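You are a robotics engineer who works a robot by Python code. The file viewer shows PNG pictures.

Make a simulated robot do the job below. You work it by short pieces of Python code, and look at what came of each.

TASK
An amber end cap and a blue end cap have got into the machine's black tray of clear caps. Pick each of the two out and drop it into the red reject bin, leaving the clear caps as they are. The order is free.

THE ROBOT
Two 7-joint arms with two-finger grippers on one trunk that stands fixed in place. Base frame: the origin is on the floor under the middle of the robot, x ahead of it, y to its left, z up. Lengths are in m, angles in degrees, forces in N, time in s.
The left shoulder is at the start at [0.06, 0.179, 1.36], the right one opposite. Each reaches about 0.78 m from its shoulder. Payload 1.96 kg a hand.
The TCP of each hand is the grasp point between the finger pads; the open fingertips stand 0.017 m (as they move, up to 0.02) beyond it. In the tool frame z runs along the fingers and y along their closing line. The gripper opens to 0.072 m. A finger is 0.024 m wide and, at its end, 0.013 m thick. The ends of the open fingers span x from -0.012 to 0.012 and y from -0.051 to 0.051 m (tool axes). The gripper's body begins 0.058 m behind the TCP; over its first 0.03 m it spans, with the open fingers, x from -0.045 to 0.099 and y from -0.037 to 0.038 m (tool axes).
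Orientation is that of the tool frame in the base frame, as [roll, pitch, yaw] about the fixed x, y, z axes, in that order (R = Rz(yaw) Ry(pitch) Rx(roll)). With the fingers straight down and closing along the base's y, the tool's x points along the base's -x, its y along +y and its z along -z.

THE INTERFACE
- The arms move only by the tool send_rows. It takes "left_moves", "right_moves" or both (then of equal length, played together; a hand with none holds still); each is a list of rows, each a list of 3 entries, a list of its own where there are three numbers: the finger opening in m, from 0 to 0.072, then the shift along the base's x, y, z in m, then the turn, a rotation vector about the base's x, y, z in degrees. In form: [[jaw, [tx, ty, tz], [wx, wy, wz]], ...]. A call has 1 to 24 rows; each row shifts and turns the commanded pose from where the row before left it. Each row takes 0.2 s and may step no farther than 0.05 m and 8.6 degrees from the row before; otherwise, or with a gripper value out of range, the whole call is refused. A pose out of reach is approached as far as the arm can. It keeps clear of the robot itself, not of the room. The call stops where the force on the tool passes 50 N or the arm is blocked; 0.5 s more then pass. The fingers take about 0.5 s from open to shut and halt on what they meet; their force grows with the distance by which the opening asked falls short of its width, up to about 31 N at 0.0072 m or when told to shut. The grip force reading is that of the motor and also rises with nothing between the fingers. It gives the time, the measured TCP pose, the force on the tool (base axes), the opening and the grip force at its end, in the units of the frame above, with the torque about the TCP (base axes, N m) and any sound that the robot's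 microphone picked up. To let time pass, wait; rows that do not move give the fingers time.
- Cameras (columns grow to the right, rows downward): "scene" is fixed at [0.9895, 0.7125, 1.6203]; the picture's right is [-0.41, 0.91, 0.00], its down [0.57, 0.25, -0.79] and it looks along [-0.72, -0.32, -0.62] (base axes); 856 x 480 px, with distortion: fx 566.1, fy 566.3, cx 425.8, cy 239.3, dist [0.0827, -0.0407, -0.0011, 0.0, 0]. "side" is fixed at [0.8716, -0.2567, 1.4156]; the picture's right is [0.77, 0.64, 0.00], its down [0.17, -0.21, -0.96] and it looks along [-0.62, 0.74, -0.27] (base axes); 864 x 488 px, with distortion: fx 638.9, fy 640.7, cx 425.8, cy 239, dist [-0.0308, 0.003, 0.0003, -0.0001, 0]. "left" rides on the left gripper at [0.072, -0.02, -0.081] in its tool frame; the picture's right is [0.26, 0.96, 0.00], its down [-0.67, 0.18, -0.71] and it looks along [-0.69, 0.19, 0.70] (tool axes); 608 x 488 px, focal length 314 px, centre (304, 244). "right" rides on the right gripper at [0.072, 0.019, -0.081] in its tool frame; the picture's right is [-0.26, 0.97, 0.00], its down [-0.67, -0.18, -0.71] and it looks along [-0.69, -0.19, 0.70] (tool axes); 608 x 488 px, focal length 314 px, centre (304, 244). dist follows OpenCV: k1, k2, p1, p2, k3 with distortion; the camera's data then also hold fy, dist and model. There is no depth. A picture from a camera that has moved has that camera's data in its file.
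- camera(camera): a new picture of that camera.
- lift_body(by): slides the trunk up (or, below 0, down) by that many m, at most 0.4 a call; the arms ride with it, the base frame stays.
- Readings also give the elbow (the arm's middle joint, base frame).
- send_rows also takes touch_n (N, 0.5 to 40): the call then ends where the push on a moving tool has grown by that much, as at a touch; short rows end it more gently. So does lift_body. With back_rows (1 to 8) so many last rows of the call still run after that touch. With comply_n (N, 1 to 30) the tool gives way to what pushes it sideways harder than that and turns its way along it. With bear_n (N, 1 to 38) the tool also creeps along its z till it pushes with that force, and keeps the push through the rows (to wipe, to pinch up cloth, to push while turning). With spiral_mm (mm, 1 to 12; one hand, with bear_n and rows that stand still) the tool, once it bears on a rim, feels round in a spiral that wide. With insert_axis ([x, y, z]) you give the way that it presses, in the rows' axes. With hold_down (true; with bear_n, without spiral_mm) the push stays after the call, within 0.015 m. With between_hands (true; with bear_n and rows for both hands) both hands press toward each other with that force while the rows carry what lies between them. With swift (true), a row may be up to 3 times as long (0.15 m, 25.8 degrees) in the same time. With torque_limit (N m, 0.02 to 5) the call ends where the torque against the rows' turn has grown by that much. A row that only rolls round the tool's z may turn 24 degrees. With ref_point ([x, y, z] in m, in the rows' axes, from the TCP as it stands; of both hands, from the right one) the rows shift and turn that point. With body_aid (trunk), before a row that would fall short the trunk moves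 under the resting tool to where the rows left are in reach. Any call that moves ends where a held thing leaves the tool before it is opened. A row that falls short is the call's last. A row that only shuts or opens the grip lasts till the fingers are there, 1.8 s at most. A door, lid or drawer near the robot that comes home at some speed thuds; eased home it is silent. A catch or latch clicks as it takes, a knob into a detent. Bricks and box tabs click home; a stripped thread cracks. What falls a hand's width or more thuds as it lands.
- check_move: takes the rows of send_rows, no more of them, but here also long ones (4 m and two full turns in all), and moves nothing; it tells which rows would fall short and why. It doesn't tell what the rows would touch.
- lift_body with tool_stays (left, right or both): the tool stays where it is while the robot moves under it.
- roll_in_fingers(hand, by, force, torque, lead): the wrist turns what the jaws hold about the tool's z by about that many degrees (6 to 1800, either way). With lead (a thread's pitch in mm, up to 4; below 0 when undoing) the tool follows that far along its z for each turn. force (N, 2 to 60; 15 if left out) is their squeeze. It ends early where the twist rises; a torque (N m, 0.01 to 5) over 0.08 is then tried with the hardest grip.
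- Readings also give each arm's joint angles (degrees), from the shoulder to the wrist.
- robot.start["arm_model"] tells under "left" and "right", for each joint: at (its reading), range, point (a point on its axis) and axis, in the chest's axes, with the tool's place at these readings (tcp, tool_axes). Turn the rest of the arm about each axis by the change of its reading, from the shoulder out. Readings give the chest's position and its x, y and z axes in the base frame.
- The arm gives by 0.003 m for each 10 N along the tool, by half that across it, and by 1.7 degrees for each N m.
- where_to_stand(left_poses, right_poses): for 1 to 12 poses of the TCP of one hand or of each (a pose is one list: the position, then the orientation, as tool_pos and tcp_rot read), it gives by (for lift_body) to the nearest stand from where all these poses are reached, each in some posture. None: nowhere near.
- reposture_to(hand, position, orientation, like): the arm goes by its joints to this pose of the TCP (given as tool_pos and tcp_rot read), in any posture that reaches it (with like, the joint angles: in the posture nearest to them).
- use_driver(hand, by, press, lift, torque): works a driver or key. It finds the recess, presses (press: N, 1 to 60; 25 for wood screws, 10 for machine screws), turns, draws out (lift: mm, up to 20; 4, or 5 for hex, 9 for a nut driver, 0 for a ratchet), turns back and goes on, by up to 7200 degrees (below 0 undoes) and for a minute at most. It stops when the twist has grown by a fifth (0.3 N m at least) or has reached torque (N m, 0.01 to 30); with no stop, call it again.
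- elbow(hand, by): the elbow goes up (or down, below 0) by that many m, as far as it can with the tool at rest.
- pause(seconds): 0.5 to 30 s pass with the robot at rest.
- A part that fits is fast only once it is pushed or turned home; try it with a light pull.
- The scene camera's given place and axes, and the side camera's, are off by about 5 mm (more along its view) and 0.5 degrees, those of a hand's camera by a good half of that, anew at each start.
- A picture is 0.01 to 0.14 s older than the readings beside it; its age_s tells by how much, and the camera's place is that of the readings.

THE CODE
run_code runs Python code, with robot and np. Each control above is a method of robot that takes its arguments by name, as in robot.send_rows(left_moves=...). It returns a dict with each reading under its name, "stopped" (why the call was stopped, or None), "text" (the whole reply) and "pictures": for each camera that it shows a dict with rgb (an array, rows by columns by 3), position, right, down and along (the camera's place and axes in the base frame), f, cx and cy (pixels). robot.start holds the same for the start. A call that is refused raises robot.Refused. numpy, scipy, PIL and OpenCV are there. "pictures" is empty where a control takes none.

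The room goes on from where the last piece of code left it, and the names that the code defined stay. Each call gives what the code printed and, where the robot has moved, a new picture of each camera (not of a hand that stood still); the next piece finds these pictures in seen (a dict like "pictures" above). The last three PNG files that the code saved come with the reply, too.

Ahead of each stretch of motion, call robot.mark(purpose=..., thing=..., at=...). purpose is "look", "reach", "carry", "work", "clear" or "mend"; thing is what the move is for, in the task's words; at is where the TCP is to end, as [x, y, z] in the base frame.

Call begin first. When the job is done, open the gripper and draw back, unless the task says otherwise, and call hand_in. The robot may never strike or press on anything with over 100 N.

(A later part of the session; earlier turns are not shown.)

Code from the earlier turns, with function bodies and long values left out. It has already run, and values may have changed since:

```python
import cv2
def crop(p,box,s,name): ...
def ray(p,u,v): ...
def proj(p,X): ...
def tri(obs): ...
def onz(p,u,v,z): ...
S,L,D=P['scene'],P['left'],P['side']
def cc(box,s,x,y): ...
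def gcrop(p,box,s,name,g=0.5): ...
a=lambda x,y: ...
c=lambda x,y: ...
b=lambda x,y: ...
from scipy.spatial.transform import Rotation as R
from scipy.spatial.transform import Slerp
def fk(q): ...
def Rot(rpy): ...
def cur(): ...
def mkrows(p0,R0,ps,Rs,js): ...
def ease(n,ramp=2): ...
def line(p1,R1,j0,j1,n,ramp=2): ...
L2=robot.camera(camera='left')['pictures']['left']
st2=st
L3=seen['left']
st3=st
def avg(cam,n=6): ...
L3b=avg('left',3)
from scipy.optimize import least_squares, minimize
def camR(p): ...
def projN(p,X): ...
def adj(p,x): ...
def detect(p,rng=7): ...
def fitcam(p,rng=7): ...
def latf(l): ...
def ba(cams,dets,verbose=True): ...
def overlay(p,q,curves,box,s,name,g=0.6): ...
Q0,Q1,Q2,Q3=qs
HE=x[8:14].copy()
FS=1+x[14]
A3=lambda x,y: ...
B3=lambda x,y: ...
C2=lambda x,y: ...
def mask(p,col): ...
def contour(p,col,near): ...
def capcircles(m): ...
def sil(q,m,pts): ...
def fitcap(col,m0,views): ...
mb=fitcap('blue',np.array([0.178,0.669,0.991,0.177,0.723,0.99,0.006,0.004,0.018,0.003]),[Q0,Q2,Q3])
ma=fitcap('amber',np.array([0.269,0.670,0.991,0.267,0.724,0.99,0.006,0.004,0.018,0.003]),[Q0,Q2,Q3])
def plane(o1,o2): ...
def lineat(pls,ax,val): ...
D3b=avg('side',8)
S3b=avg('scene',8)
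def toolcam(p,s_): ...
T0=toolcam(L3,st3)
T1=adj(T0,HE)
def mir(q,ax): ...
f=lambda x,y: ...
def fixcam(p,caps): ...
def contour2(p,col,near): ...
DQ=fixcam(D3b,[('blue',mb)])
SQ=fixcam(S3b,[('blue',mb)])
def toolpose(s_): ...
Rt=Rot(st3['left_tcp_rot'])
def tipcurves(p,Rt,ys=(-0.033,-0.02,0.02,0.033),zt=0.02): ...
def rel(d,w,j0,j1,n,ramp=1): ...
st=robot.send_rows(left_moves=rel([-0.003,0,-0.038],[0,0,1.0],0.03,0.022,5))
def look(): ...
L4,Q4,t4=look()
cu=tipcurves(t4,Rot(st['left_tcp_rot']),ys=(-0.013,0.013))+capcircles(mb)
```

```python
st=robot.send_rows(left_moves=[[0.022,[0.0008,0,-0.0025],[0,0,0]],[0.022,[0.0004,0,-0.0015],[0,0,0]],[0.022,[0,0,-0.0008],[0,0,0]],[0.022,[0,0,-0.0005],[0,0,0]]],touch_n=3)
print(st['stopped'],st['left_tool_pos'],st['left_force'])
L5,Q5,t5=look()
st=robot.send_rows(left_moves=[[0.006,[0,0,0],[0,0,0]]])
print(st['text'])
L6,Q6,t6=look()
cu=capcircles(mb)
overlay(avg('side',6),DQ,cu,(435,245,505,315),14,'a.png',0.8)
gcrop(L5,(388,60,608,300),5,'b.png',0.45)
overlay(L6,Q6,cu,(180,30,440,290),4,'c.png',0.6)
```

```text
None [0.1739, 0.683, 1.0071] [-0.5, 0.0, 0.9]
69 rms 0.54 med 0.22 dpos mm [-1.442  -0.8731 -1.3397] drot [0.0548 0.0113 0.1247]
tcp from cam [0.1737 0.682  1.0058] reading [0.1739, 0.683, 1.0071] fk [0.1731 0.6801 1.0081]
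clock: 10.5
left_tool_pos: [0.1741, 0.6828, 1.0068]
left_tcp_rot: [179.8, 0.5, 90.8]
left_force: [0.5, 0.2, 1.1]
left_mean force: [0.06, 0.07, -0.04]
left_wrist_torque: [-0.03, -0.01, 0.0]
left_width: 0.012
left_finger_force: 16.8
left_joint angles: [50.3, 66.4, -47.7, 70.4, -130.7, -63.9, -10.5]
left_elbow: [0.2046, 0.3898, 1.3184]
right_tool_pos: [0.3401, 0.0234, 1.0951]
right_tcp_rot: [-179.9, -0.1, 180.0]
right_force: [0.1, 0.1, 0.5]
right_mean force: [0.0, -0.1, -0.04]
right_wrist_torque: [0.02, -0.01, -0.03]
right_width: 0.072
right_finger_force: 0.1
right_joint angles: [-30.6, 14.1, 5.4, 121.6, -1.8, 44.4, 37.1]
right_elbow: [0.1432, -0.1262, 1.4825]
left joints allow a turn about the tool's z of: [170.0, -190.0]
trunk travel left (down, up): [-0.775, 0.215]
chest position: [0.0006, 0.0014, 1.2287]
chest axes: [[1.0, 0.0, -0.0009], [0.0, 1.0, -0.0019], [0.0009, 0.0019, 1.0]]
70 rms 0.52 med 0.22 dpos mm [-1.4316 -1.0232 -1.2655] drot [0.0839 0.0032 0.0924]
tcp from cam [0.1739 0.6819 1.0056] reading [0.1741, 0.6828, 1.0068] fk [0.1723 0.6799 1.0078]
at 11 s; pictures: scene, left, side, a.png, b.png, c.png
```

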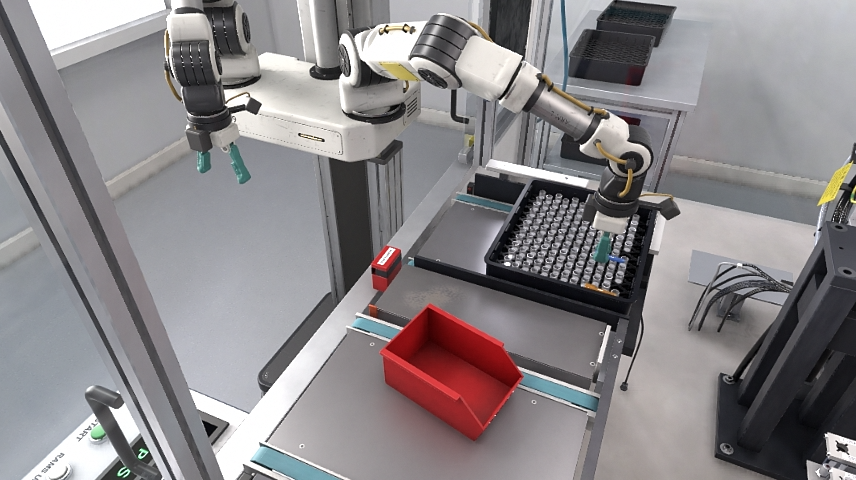

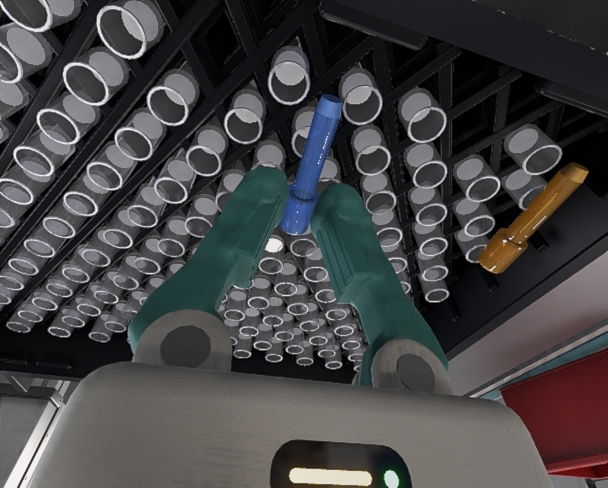

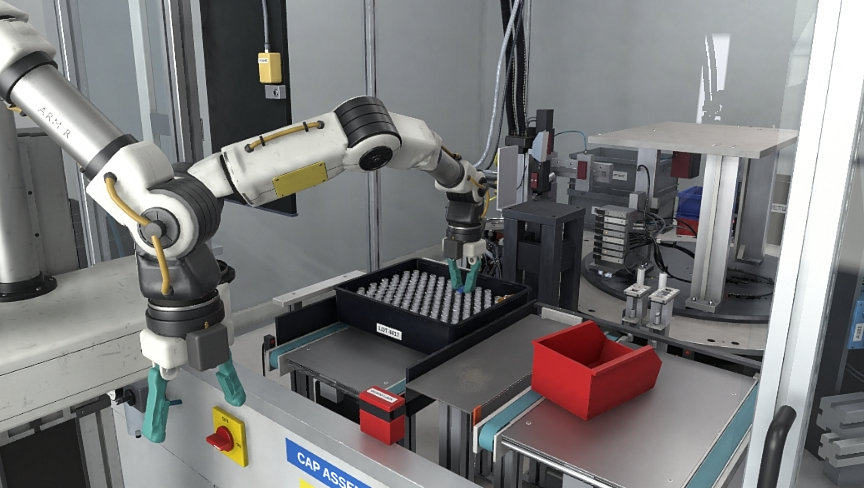

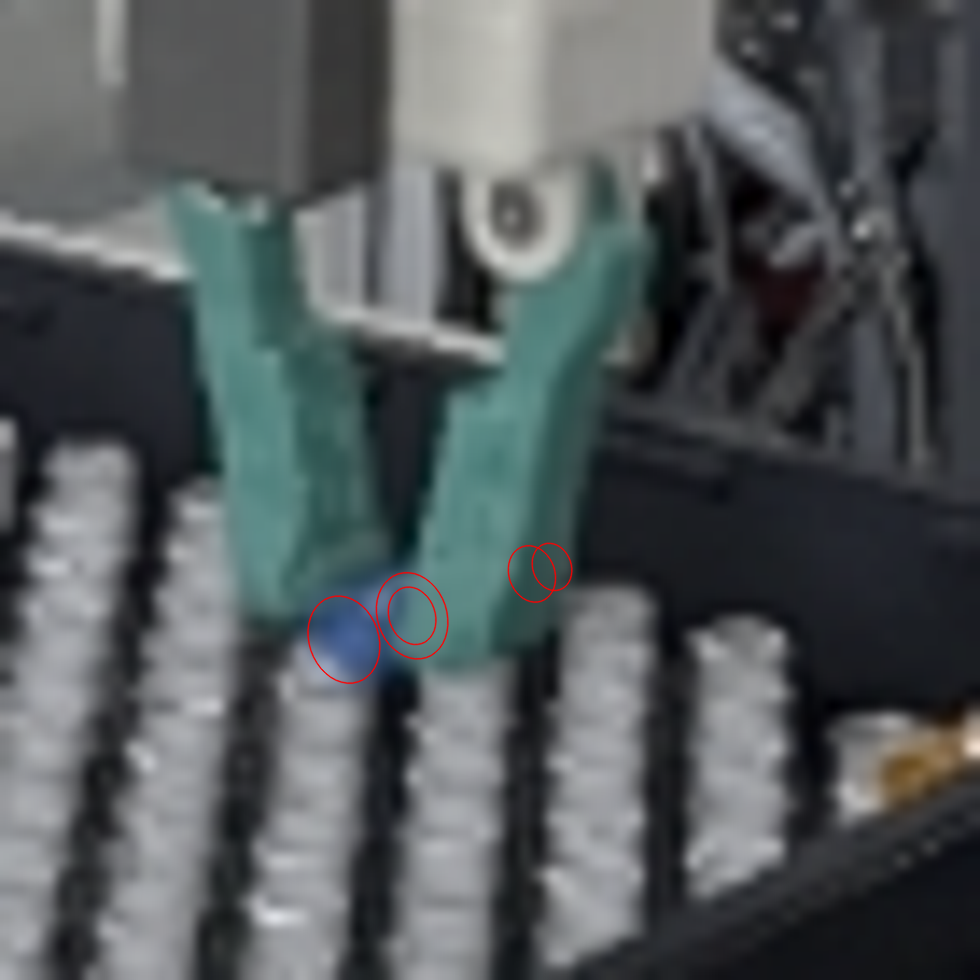

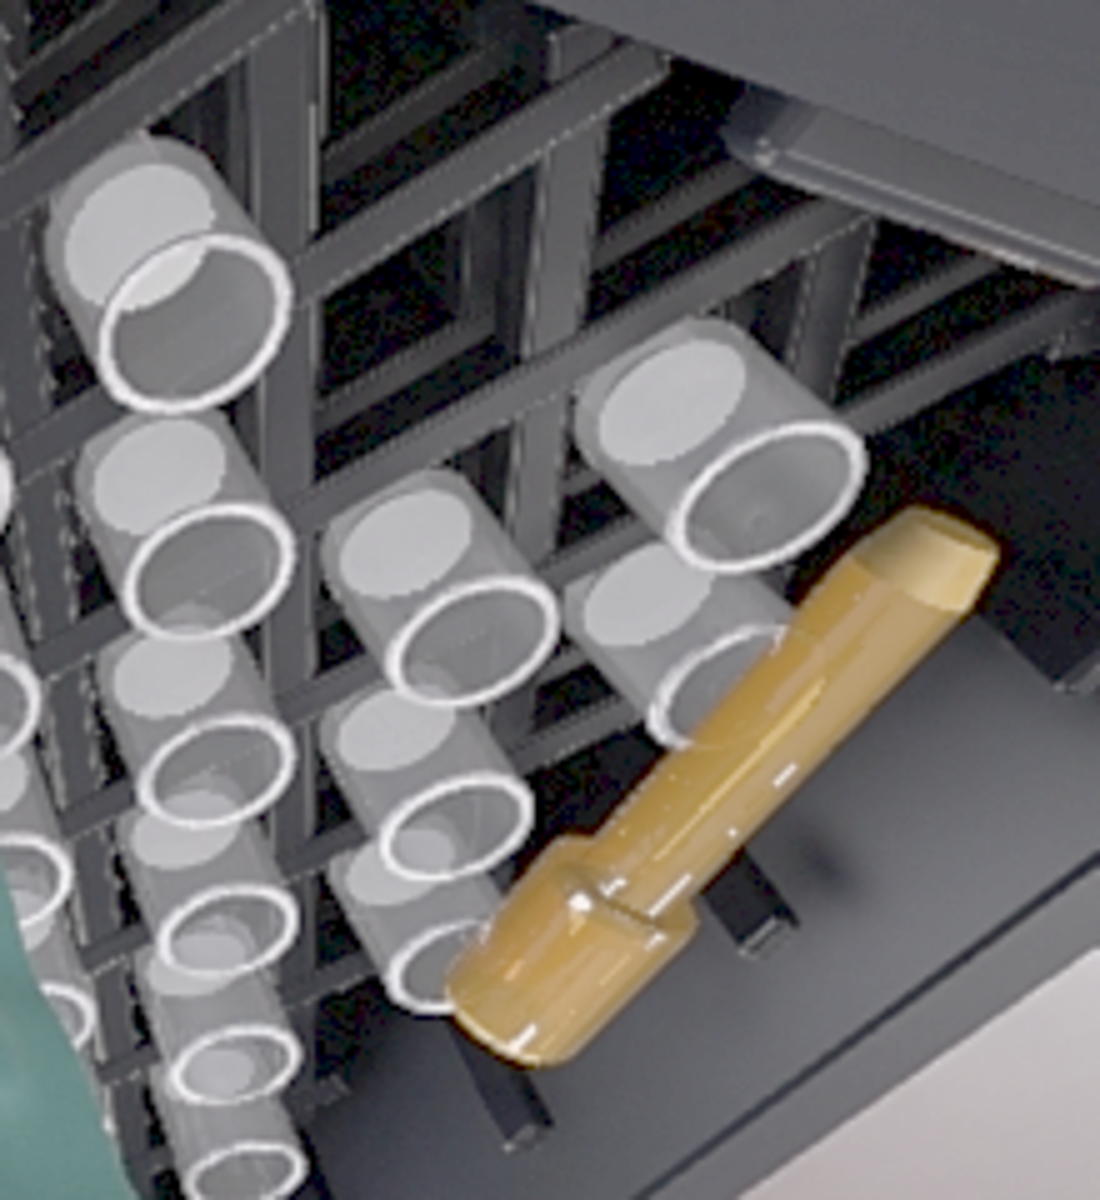

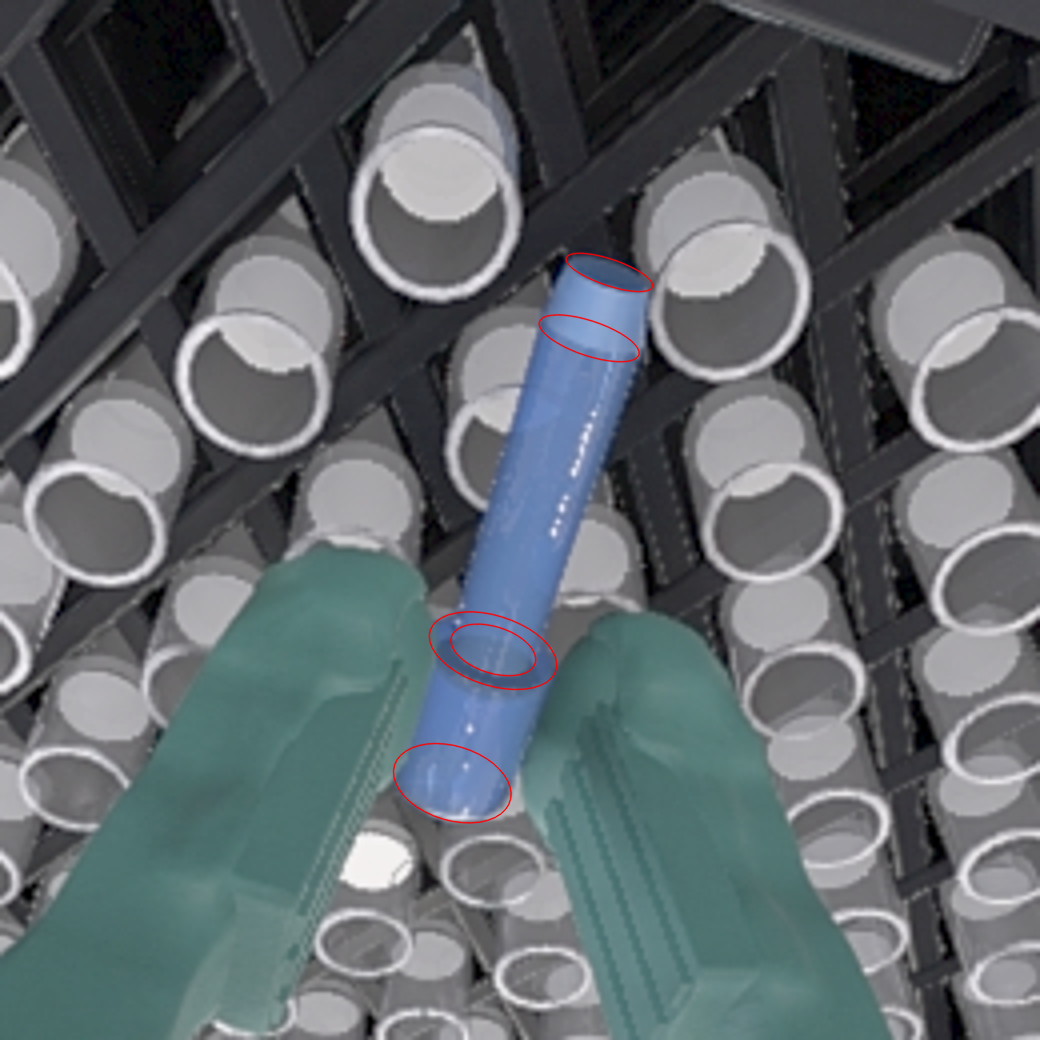

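```python
from scipy.interpolate import BSpline
def curve(ctrl,R1,j0,j1,n,ramp=3,rs=(0.1,0.9),js=(0.1,0.9),k=2):
    p0,R0=cur();c=np.array([p0]+list(ctrl));m=len(c)
    t=np.r_[[0]*k,np.linspace(0,1,m-k+1),[1]*k];pts=BSpline(t,c,k)(np.linspace(0,1,400))
    sl_=np.r_[0,np.cumsum(np.linalg.norm(np.diff(pts,axis=0),axis=1))];sl_/=sl_[-1]
    s=np.clip(ease(n,ramp),0,1);ps=np.array([np.interp(s,sl_,pts[:,i]) for i in range(3)]).T
    sl=Slerp([0,1],R.concatenate([R0,R1]));w=lambda t,r:float(np.clip((t-r[0])/(r[1]-r[0]),0,1))
    return mkrows(p0,R0,ps,[sl(w(t,rs)) for t in s],[j0+(j1-j0)*w(t,js) for t in s]),ps
def lean(deg,az,yaw): 
    return R.from_rotvec(np.radians(deg)*np.array([np.sin(np.radians(az)),-np.cos(np.radians(az)),0]))*Rot([180,0,yaw])
Rb=lean(9,45,90);print(Rb.apply([0,0,1]))
rows,ps=curve([[0.174,0.683,1.095],[0.34,0.60,1.10],[0.505,0.52,1.10],[0.511,0.516,1.07]],Rb,0.006,0.006,16)
print(ps);chk=robot.check_move(left_moves=rows)['text'];print(chk)
if 'every row is in reach' in chk:
    robot.mark(purpose='carry',thing='blue end cap',at=[0.515,0.518,1.014])
    st=robot.send_rows(left_moves=rows);print(st['text'])
```

```text
[ 0.1106  0.1106 -0.9877]
[[0.1743 0.6827 1.0153]
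 [0.1761 0.6819 1.0321]
 [0.1833 0.6783 1.0562]
 [0.2033 0.6683 1.0813]
 [0.2312 0.6544 1.0942]
 [0.2614 0.6393 1.0976]
 [0.2918 0.6242 1.0984]
 [0.3222 0.6091 1.0991]
 [0.3526 0.5941 1.0996]
 [0.3831 0.5792 1.0999]
 [0.4137 0.5643 1.1   ]
 [0.4442 0.5495 1.0994]
 [0.4745 0.5346 1.0956]
 [0.4962 0.5238 1.088 ]
 [0.5079 0.5178 1.0777]
 [0.511  0.516  1.07  ]]
every row is in reach
clock: 14.4
left_tool_pos: [0.511, 0.5151, 1.0697]
left_tcp_rot: [173.5, -6.5, 90.8]
left_force: [0.0, 0.0, -0.3]
left_wrist_torque: [0.04, 0.0, 0.0]
left_width: 0.012
left_finger_force: 16.5
left_joint angles: [10.0, 63.2, -51.3, 64.3, -130.6, -63.0, 32.0]
left_elbow: [0.3031, 0.249, 1.3301]
right_tool_pos: [0.3401, 0.0234, 1.0951]
right_tcp_rot: [-179.9, -0.1, 180.0]
right_force: [0.8, 0.3, 0.0]
right_wrist_torque: [0.0, -0.03, 0.01]
right_width: 0.072
right_finger_force: 0.1
right_joint angles: [-30.7, 14.0, 5.4, 121.7, -1.9, 44.5, 37.4]
right_elbow: [0.1446, -0.1273, 1.4838]
left joints allow a turn about the tool's z of: [210.0, -140.0]
trunk travel left (down, up): [-0.775, 0.215]
chest position: [0.0021, 0.0016, 1.2282]
chest axes: [[1.0, 0.0, -0.0018], [0.0, 1.0, -0.0013], [0.0018, 0.0013, 1.0]]
at 14 s; pictures: scene, left, side
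```

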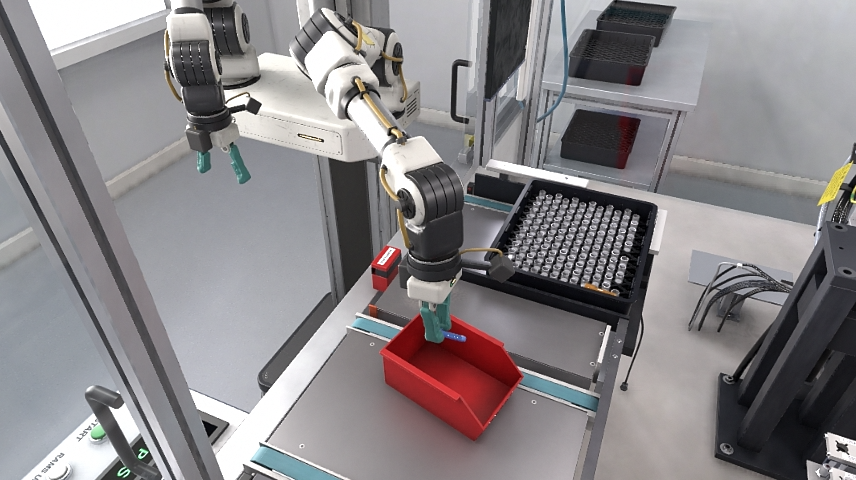

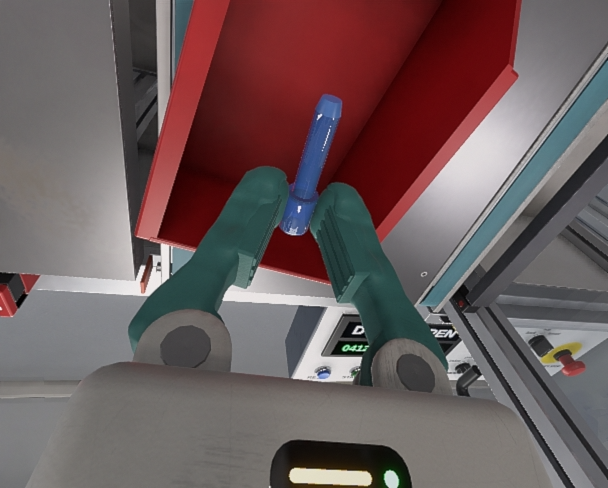

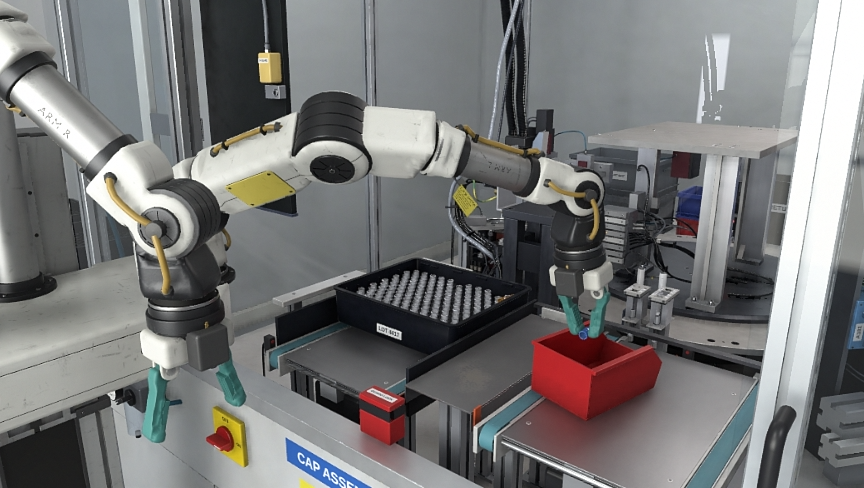

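```python
q=adj(seen['left'],HE)
e=[onz(q,*uv,1.035) for uv in ((157,238),(230,0),(380,240),(508,66))];print(e)
xl=np.interp(0.518,[e[0][1],e[1][1]],[e[0][0],e[1][0]]);xr=np.interp(0.518,[e[2][1],e[3][1]],[e[2][0],e[3][0]]);print(xl,xr)
if abs((xl+xr)/2-0.514)<0.007:
    robot.mark(purpose='carry',thing='blue end cap',at=[0.516,0.518,1.014])
    st=robot.send_rows(left_moves=rel([0.005,0.003,-0.056],[0,0,0],0.006,0.006,4));print(st['stopped'],st['left_tool_pos'],st['left_force'])
    robot.mark(purpose='clear',thing='blue end cap',at=[0.516,0.518,1.014])
    st=robot.send_rows(left_moves=[[0.026,[0,0,0],[0,0,0]]]);print(st['text'])
```

```text
[array([0.4572, 0.4742, 1.035 ]), array([0.4788, 0.57  , 1.035 ]), array([0.5664, 0.4893, 1.035 ]), array([0.5796, 0.5769, 1.035 ])]
0.46708653591051424 0.5707063313367706
None [0.5159, 0.5184, 1.0135] [0.4, -0.4, 0.9]
clock: 16.6
left_tool_pos: [0.5155, 0.5171, 1.0145]
left_tcp_rot: [173.5, -6.6, 90.8]
left_force: [-0.6, 0.6, -0.3]
left_mean force: [-0.12, 0.35, -0.02]
left_wrist_torque: [0.01, 0.01, 0.02]
left_width: 0.0254
left_finger_force: 0.1
left_joint angles: [11.8, 70.0, -48.9, 61.7, -127.7, -58.5, 31.8]
left_elbow: [0.3111, 0.2552, 1.3012]
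right_tool_pos: [0.3402, 0.0235, 1.0951]
right_tcp_rot: [-179.9, -0.1, 180.0]
right_force: [-0.8, 0.2, 0.5]
right_mean force: [-0.11, 0.12, 0.09]
right_wrist_torque: [0.0, -0.01, -0.04]
right_width: 0.072
right_finger_force: 0.0
right_joint angles: [-30.7, 14.0, 5.4, 121.7, -1.9, 44.5, 37.3]
right_elbow: [0.1446, -0.1273, 1.4838]
left joints allow a turn about the tool's z of: [210.0, -140.0]
trunk travel left (down, up): [-0.775, 0.215]
chest position: [0.0021, 0.0017, 1.2282]
chest axes: [[1.0, 0.0, -0.0019], [0.0, 1.0, -0.0013], [0.0019, 0.0013, 1.0]]
at 17 s; pictures: scene, left, side
```

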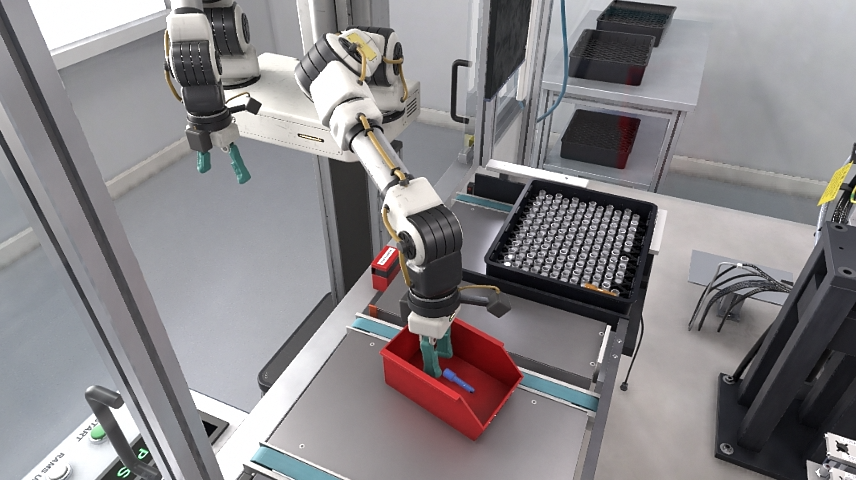

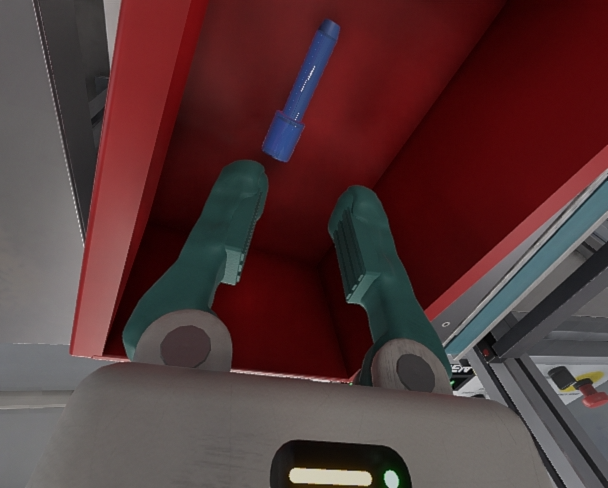

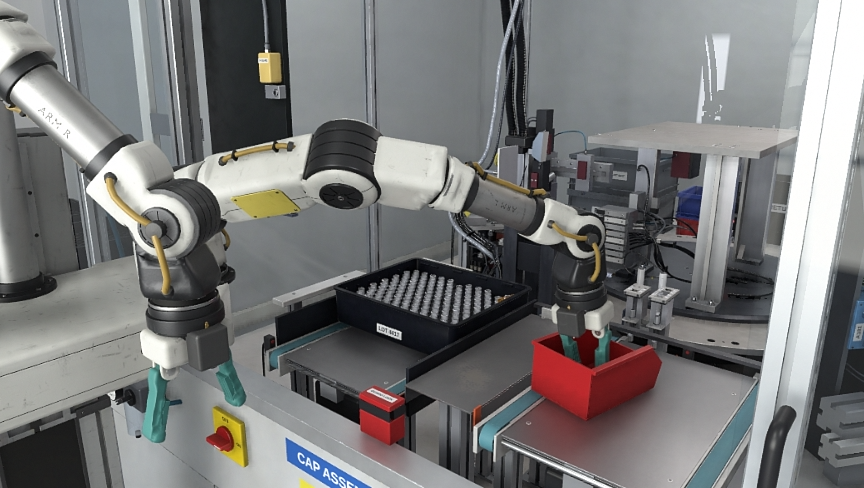

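```python
ma=fitcap('amber',ma,[Q0,Q2,Q3,Q4,Q5])
mid=(ma[:3]+ma[3:6])/2;ya=np.degrees(np.arctan2(ma[4]-ma[1],ma[3]-ma[0]));print(mid,ya)
Ra=Rot([180,0,ya+90])
rows,ps=curve([[0.508,0.514,1.10],[0.39,0.60,1.105],[0.265,0.685,1.09],[0.2645,0.6965,1.04]],Ra,0.026,0.053,20,rs=(0.12,0.92),js=(0.15,0.8))
print(ps, max(np.linalg.norm(r[2]) for r in rows))
print(robot.check_move(left_moves=rows+[[0.053,[0,0.001,-0.017],[0,0,0]],[0.053,[0,0.002,-0.018],[0,0,0]]])['text'])
```

```text
amber [0.2664 0.6732 0.9925 0.2649 0.7234 0.9894 0.006  0.004  0.0163 0.0031] len 0.05034092399406577 med 0.2735862192493812
[0.2656 0.6983 0.9909] 91.74261816982676
[[0.5149 0.5169 1.0202]
 [0.5133 0.517  1.0316]
 [0.5096 0.518  1.0484]
 [0.5014 0.5219 1.0694]
 [0.4885 0.5296 1.0867]
 [0.4718 0.5407 1.0977]
 [0.4535 0.5537 1.1022]
 [0.4349 0.5672 1.103 ]
 [0.4163 0.5806 1.1031]
 [0.3975 0.5939 1.1028]
 [0.3787 0.6072 1.102 ]
 [0.3599 0.6203 1.1007]
 [0.341  0.6333 1.099 ]
 [0.3221 0.6462 1.0968]
 [0.3037 0.6592 1.0924]
 [0.2867 0.6721 1.0842]
 [0.2729 0.6842 1.0705]
 [0.2666 0.6915 1.0563]
 [0.2648 0.6951 1.0456]
 [0.2645 0.6965 1.04  ]] 6.741334384554634
every row is in reach
at 17 s; pictures: scene, side
```

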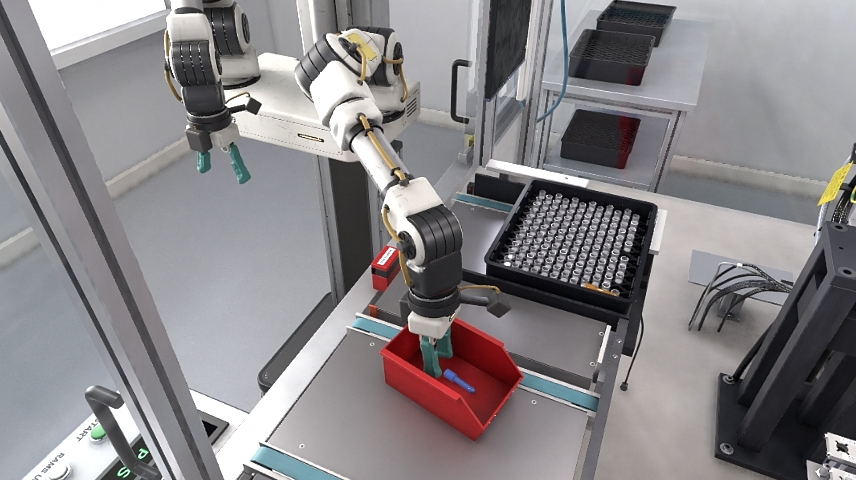

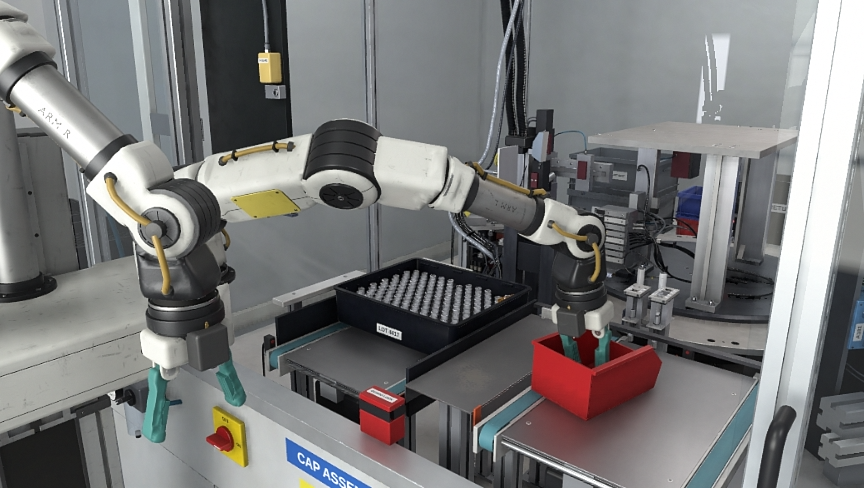

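```python
robot.mark(purpose='reach',thing='amber end cap',at=[0.2656,0.6983,1.006])
st=robot.send_rows(left_moves=rows);print(st['text'])
L7,Q7,t7=look();st7=st
cu=tipcurves(t7,Rot(st['left_tcp_rot']),ys=(-0.042,-0.029,0.029,0.042))+capcircles(ma)
overlay(avg('side',6),DQ,cu,(470,245,540,315),14,'a.png',0.7)
overlay(avg('scene',6),SQ,cu,(570,240,640,310),14,'b.png',0.7)
overlay(L7,Q7,cu,(130,30,530,330),3,'c.png',0.45)
```

```text
clock: 21.2
left_tool_pos: [0.2651, 0.6965, 1.0401]
left_tcp_rot: [-179.9, 0.0, -178.4]
left_force: [0.4, 0.2, 0.5]
left_wrist_torque: [0.02, -0.04, -0.01]
left_width: 0.0536
left_finger_force: 0.0
left_joint angles: [44.5, 75.9, -61.3, 51.2, -119.6, -77.9, 92.8]
left_elbow: [0.2289, 0.3858, 1.2783]
right_tool_pos: [0.3401, 0.0236, 1.0951]
right_tcp_rot: [-179.9, -0.1, 180.0]
right_force: [0.6, 0.5, 0.4]
right_wrist_torque: [0.01, 0.0, -0.03]
right_width: 0.072
right_finger_force: 0.1
right_joint angles: [-30.6, 14.0, 5.4, 121.6, -1.8, 44.5, 37.1]
right_elbow: [0.1428, -0.1251, 1.4858]
left joints allow a turn about the tool's z of: [270.0, -80.0]
trunk travel left (down, up): [-0.775, 0.215]
chest position: [0.0014, 0.0033, 1.2292]
chest axes: [[1.0, 0.0, -0.0012], [0.0, 1.0, -0.0021], [0.0012, 0.0021, 1.0]]
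12 rms 0.5 med 0.36 dpos mm [2.0949 1.4198 0.5581] drot [-0.0639  0.1377 -0.1273]
tcp from cam [0.2663 0.699  1.0392] reading [0.2651, 0.6965, 1.0401] fk [0.2646 0.6966 1.0414]
at 21 s; pictures: scene, left, side, a.png, b.png, c.png
```

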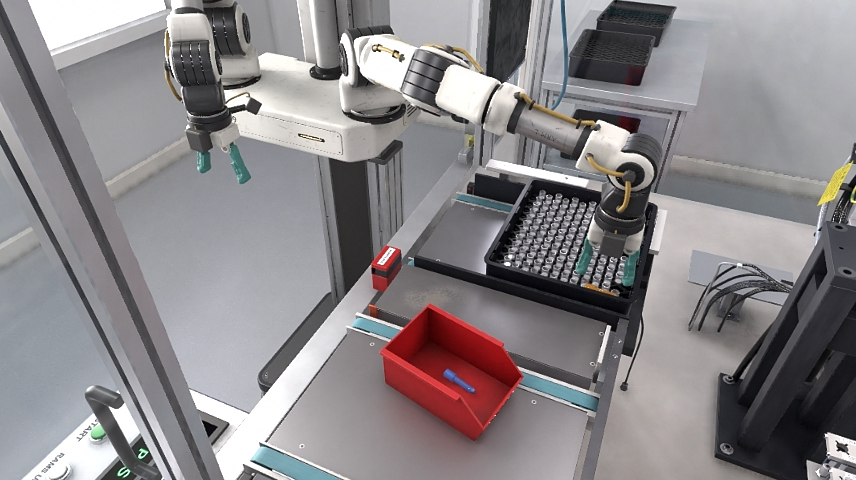

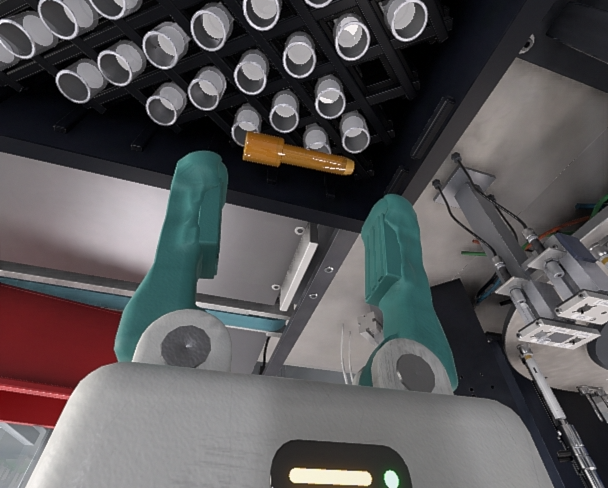

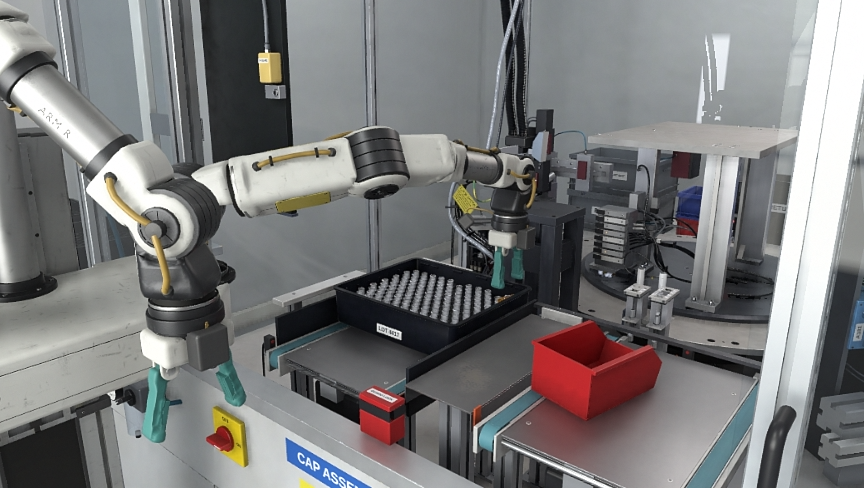

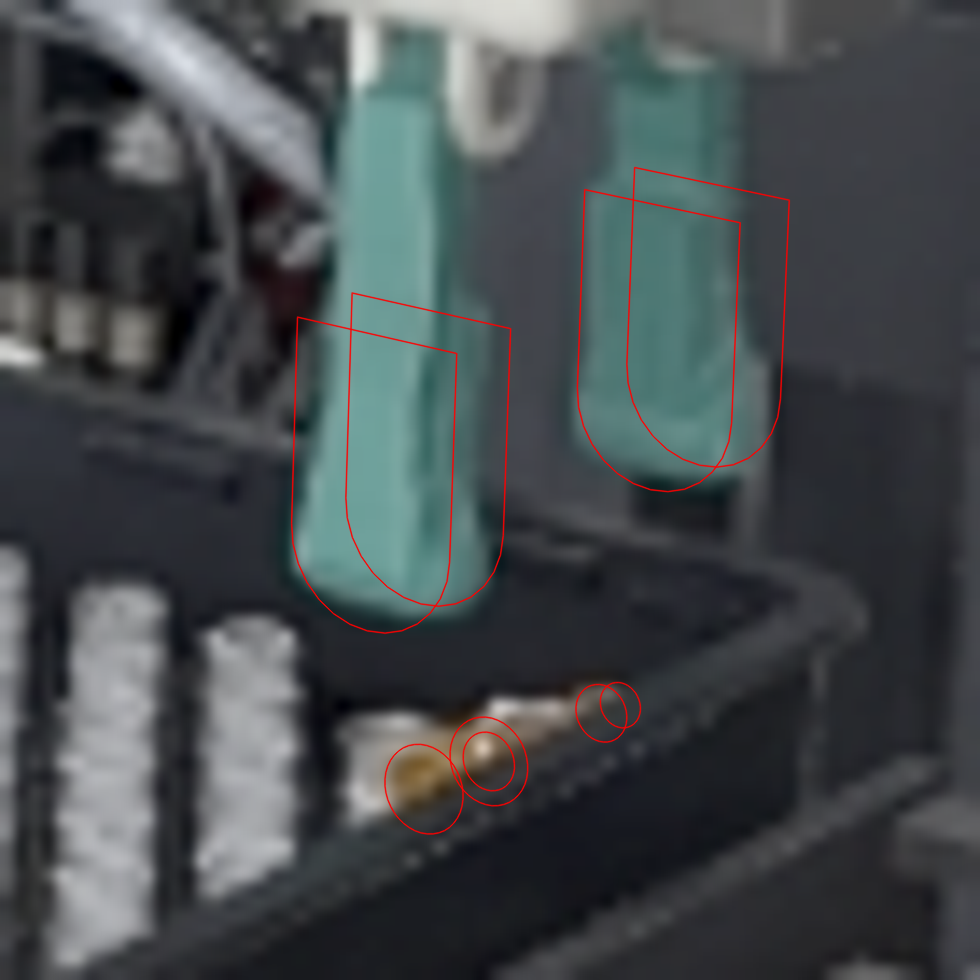

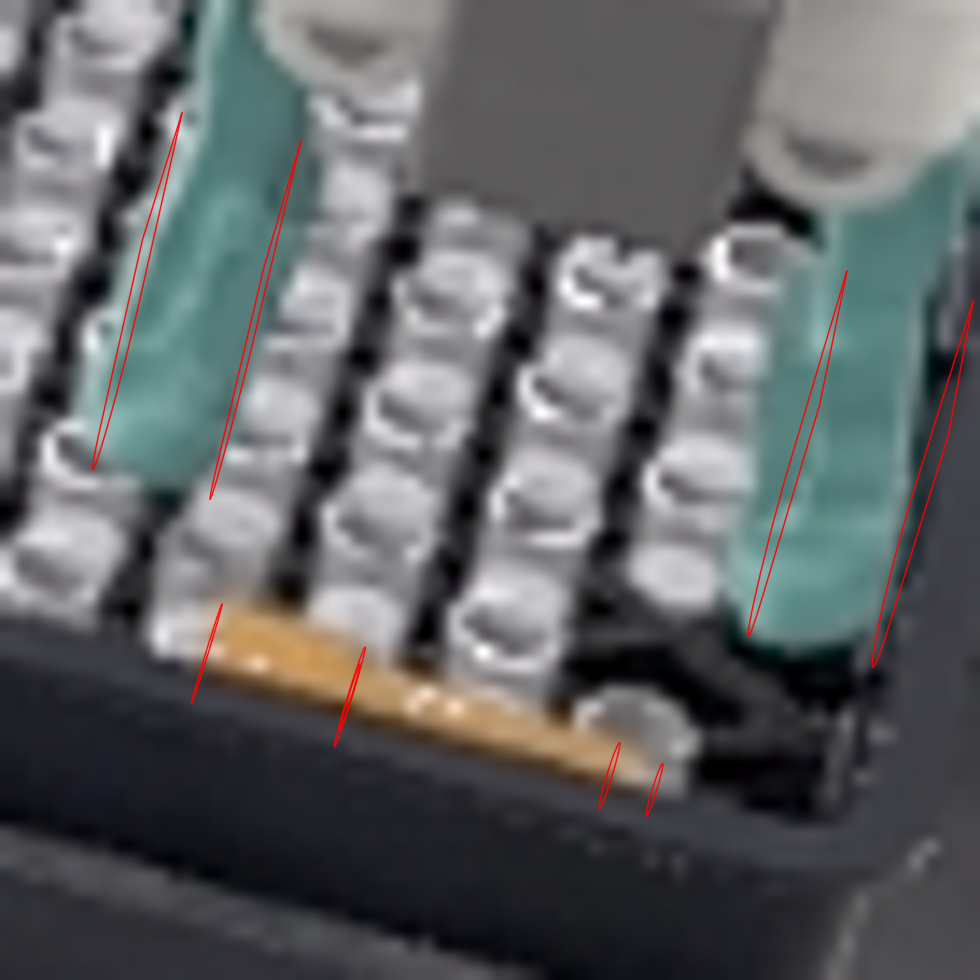

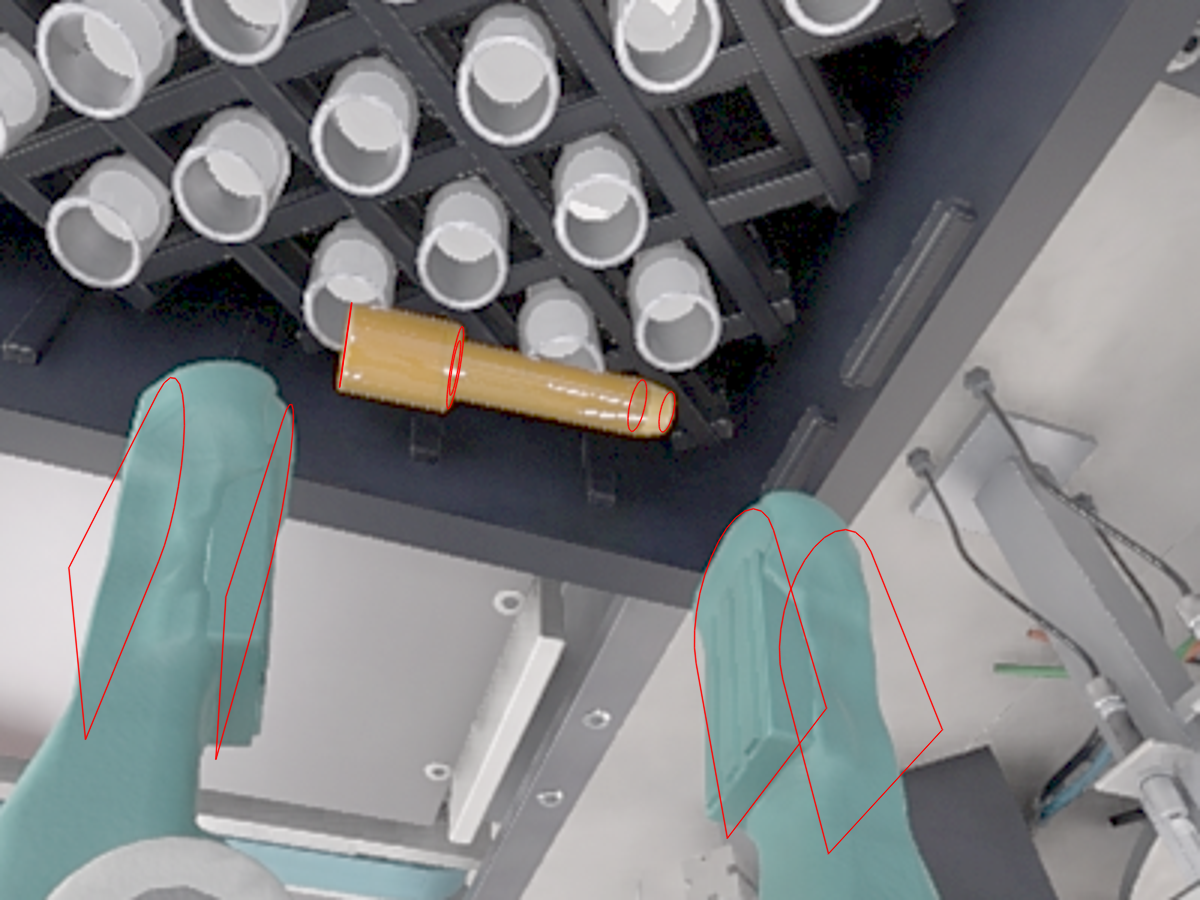

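```python
robot.mark(purpose='reach',thing='amber end cap',at=[0.2645,0.696,1.006])
st=robot.send_rows(left_moves=[[0.053,[-0.0004,-0.0004,-0.005],[0,0,0]],[0.053,[-0.0003,-0.0004,-0.005],[0,0,0]]]+[[0.053,[0,0,-0.005],[0,0,0]]]*3+[[0.053,[0,0,-0.004],[0,0,0]]],touch_n=3)
print(st['stopped'],st['left_tool_pos'],st['left_tcp_rot'],st['left_force'])
L8,Q8,t8=look()
cu=tipcurves(t8,Rot(st['left_tcp_rot']),ys=(-0.042,-0.029,0.029,0.042))+capcircles(ma)
overlay(avg('side',6),DQ,cu,(470,245,540,315),14,'a.png',0.7)
overlay(avg('scene',6),SQ,cu,(570,240,640,310),14,'b.png',0.7)
overlay(L8,Q8,cu,(130,30,530,330),3,'c.png',0.45)
```

```text
None [0.2655, 0.6954, 1.011] [-180.0, 0.0, -178.4] [0.5, -0.6, -1.3]
13 rms 0.55 med 0.35 dpos mm [ 0.3491  1.1465 -1.5108] drot [-0.1844 -0.4928 -0.1365]
tcp from cam [0.2646 0.6979 1.0096] reading [0.2655, 0.6954, 1.011] fk [0.2641 0.6953 1.0133]
at 23 s; pictures: scene, left, side, a.png, b.png, c.png
```

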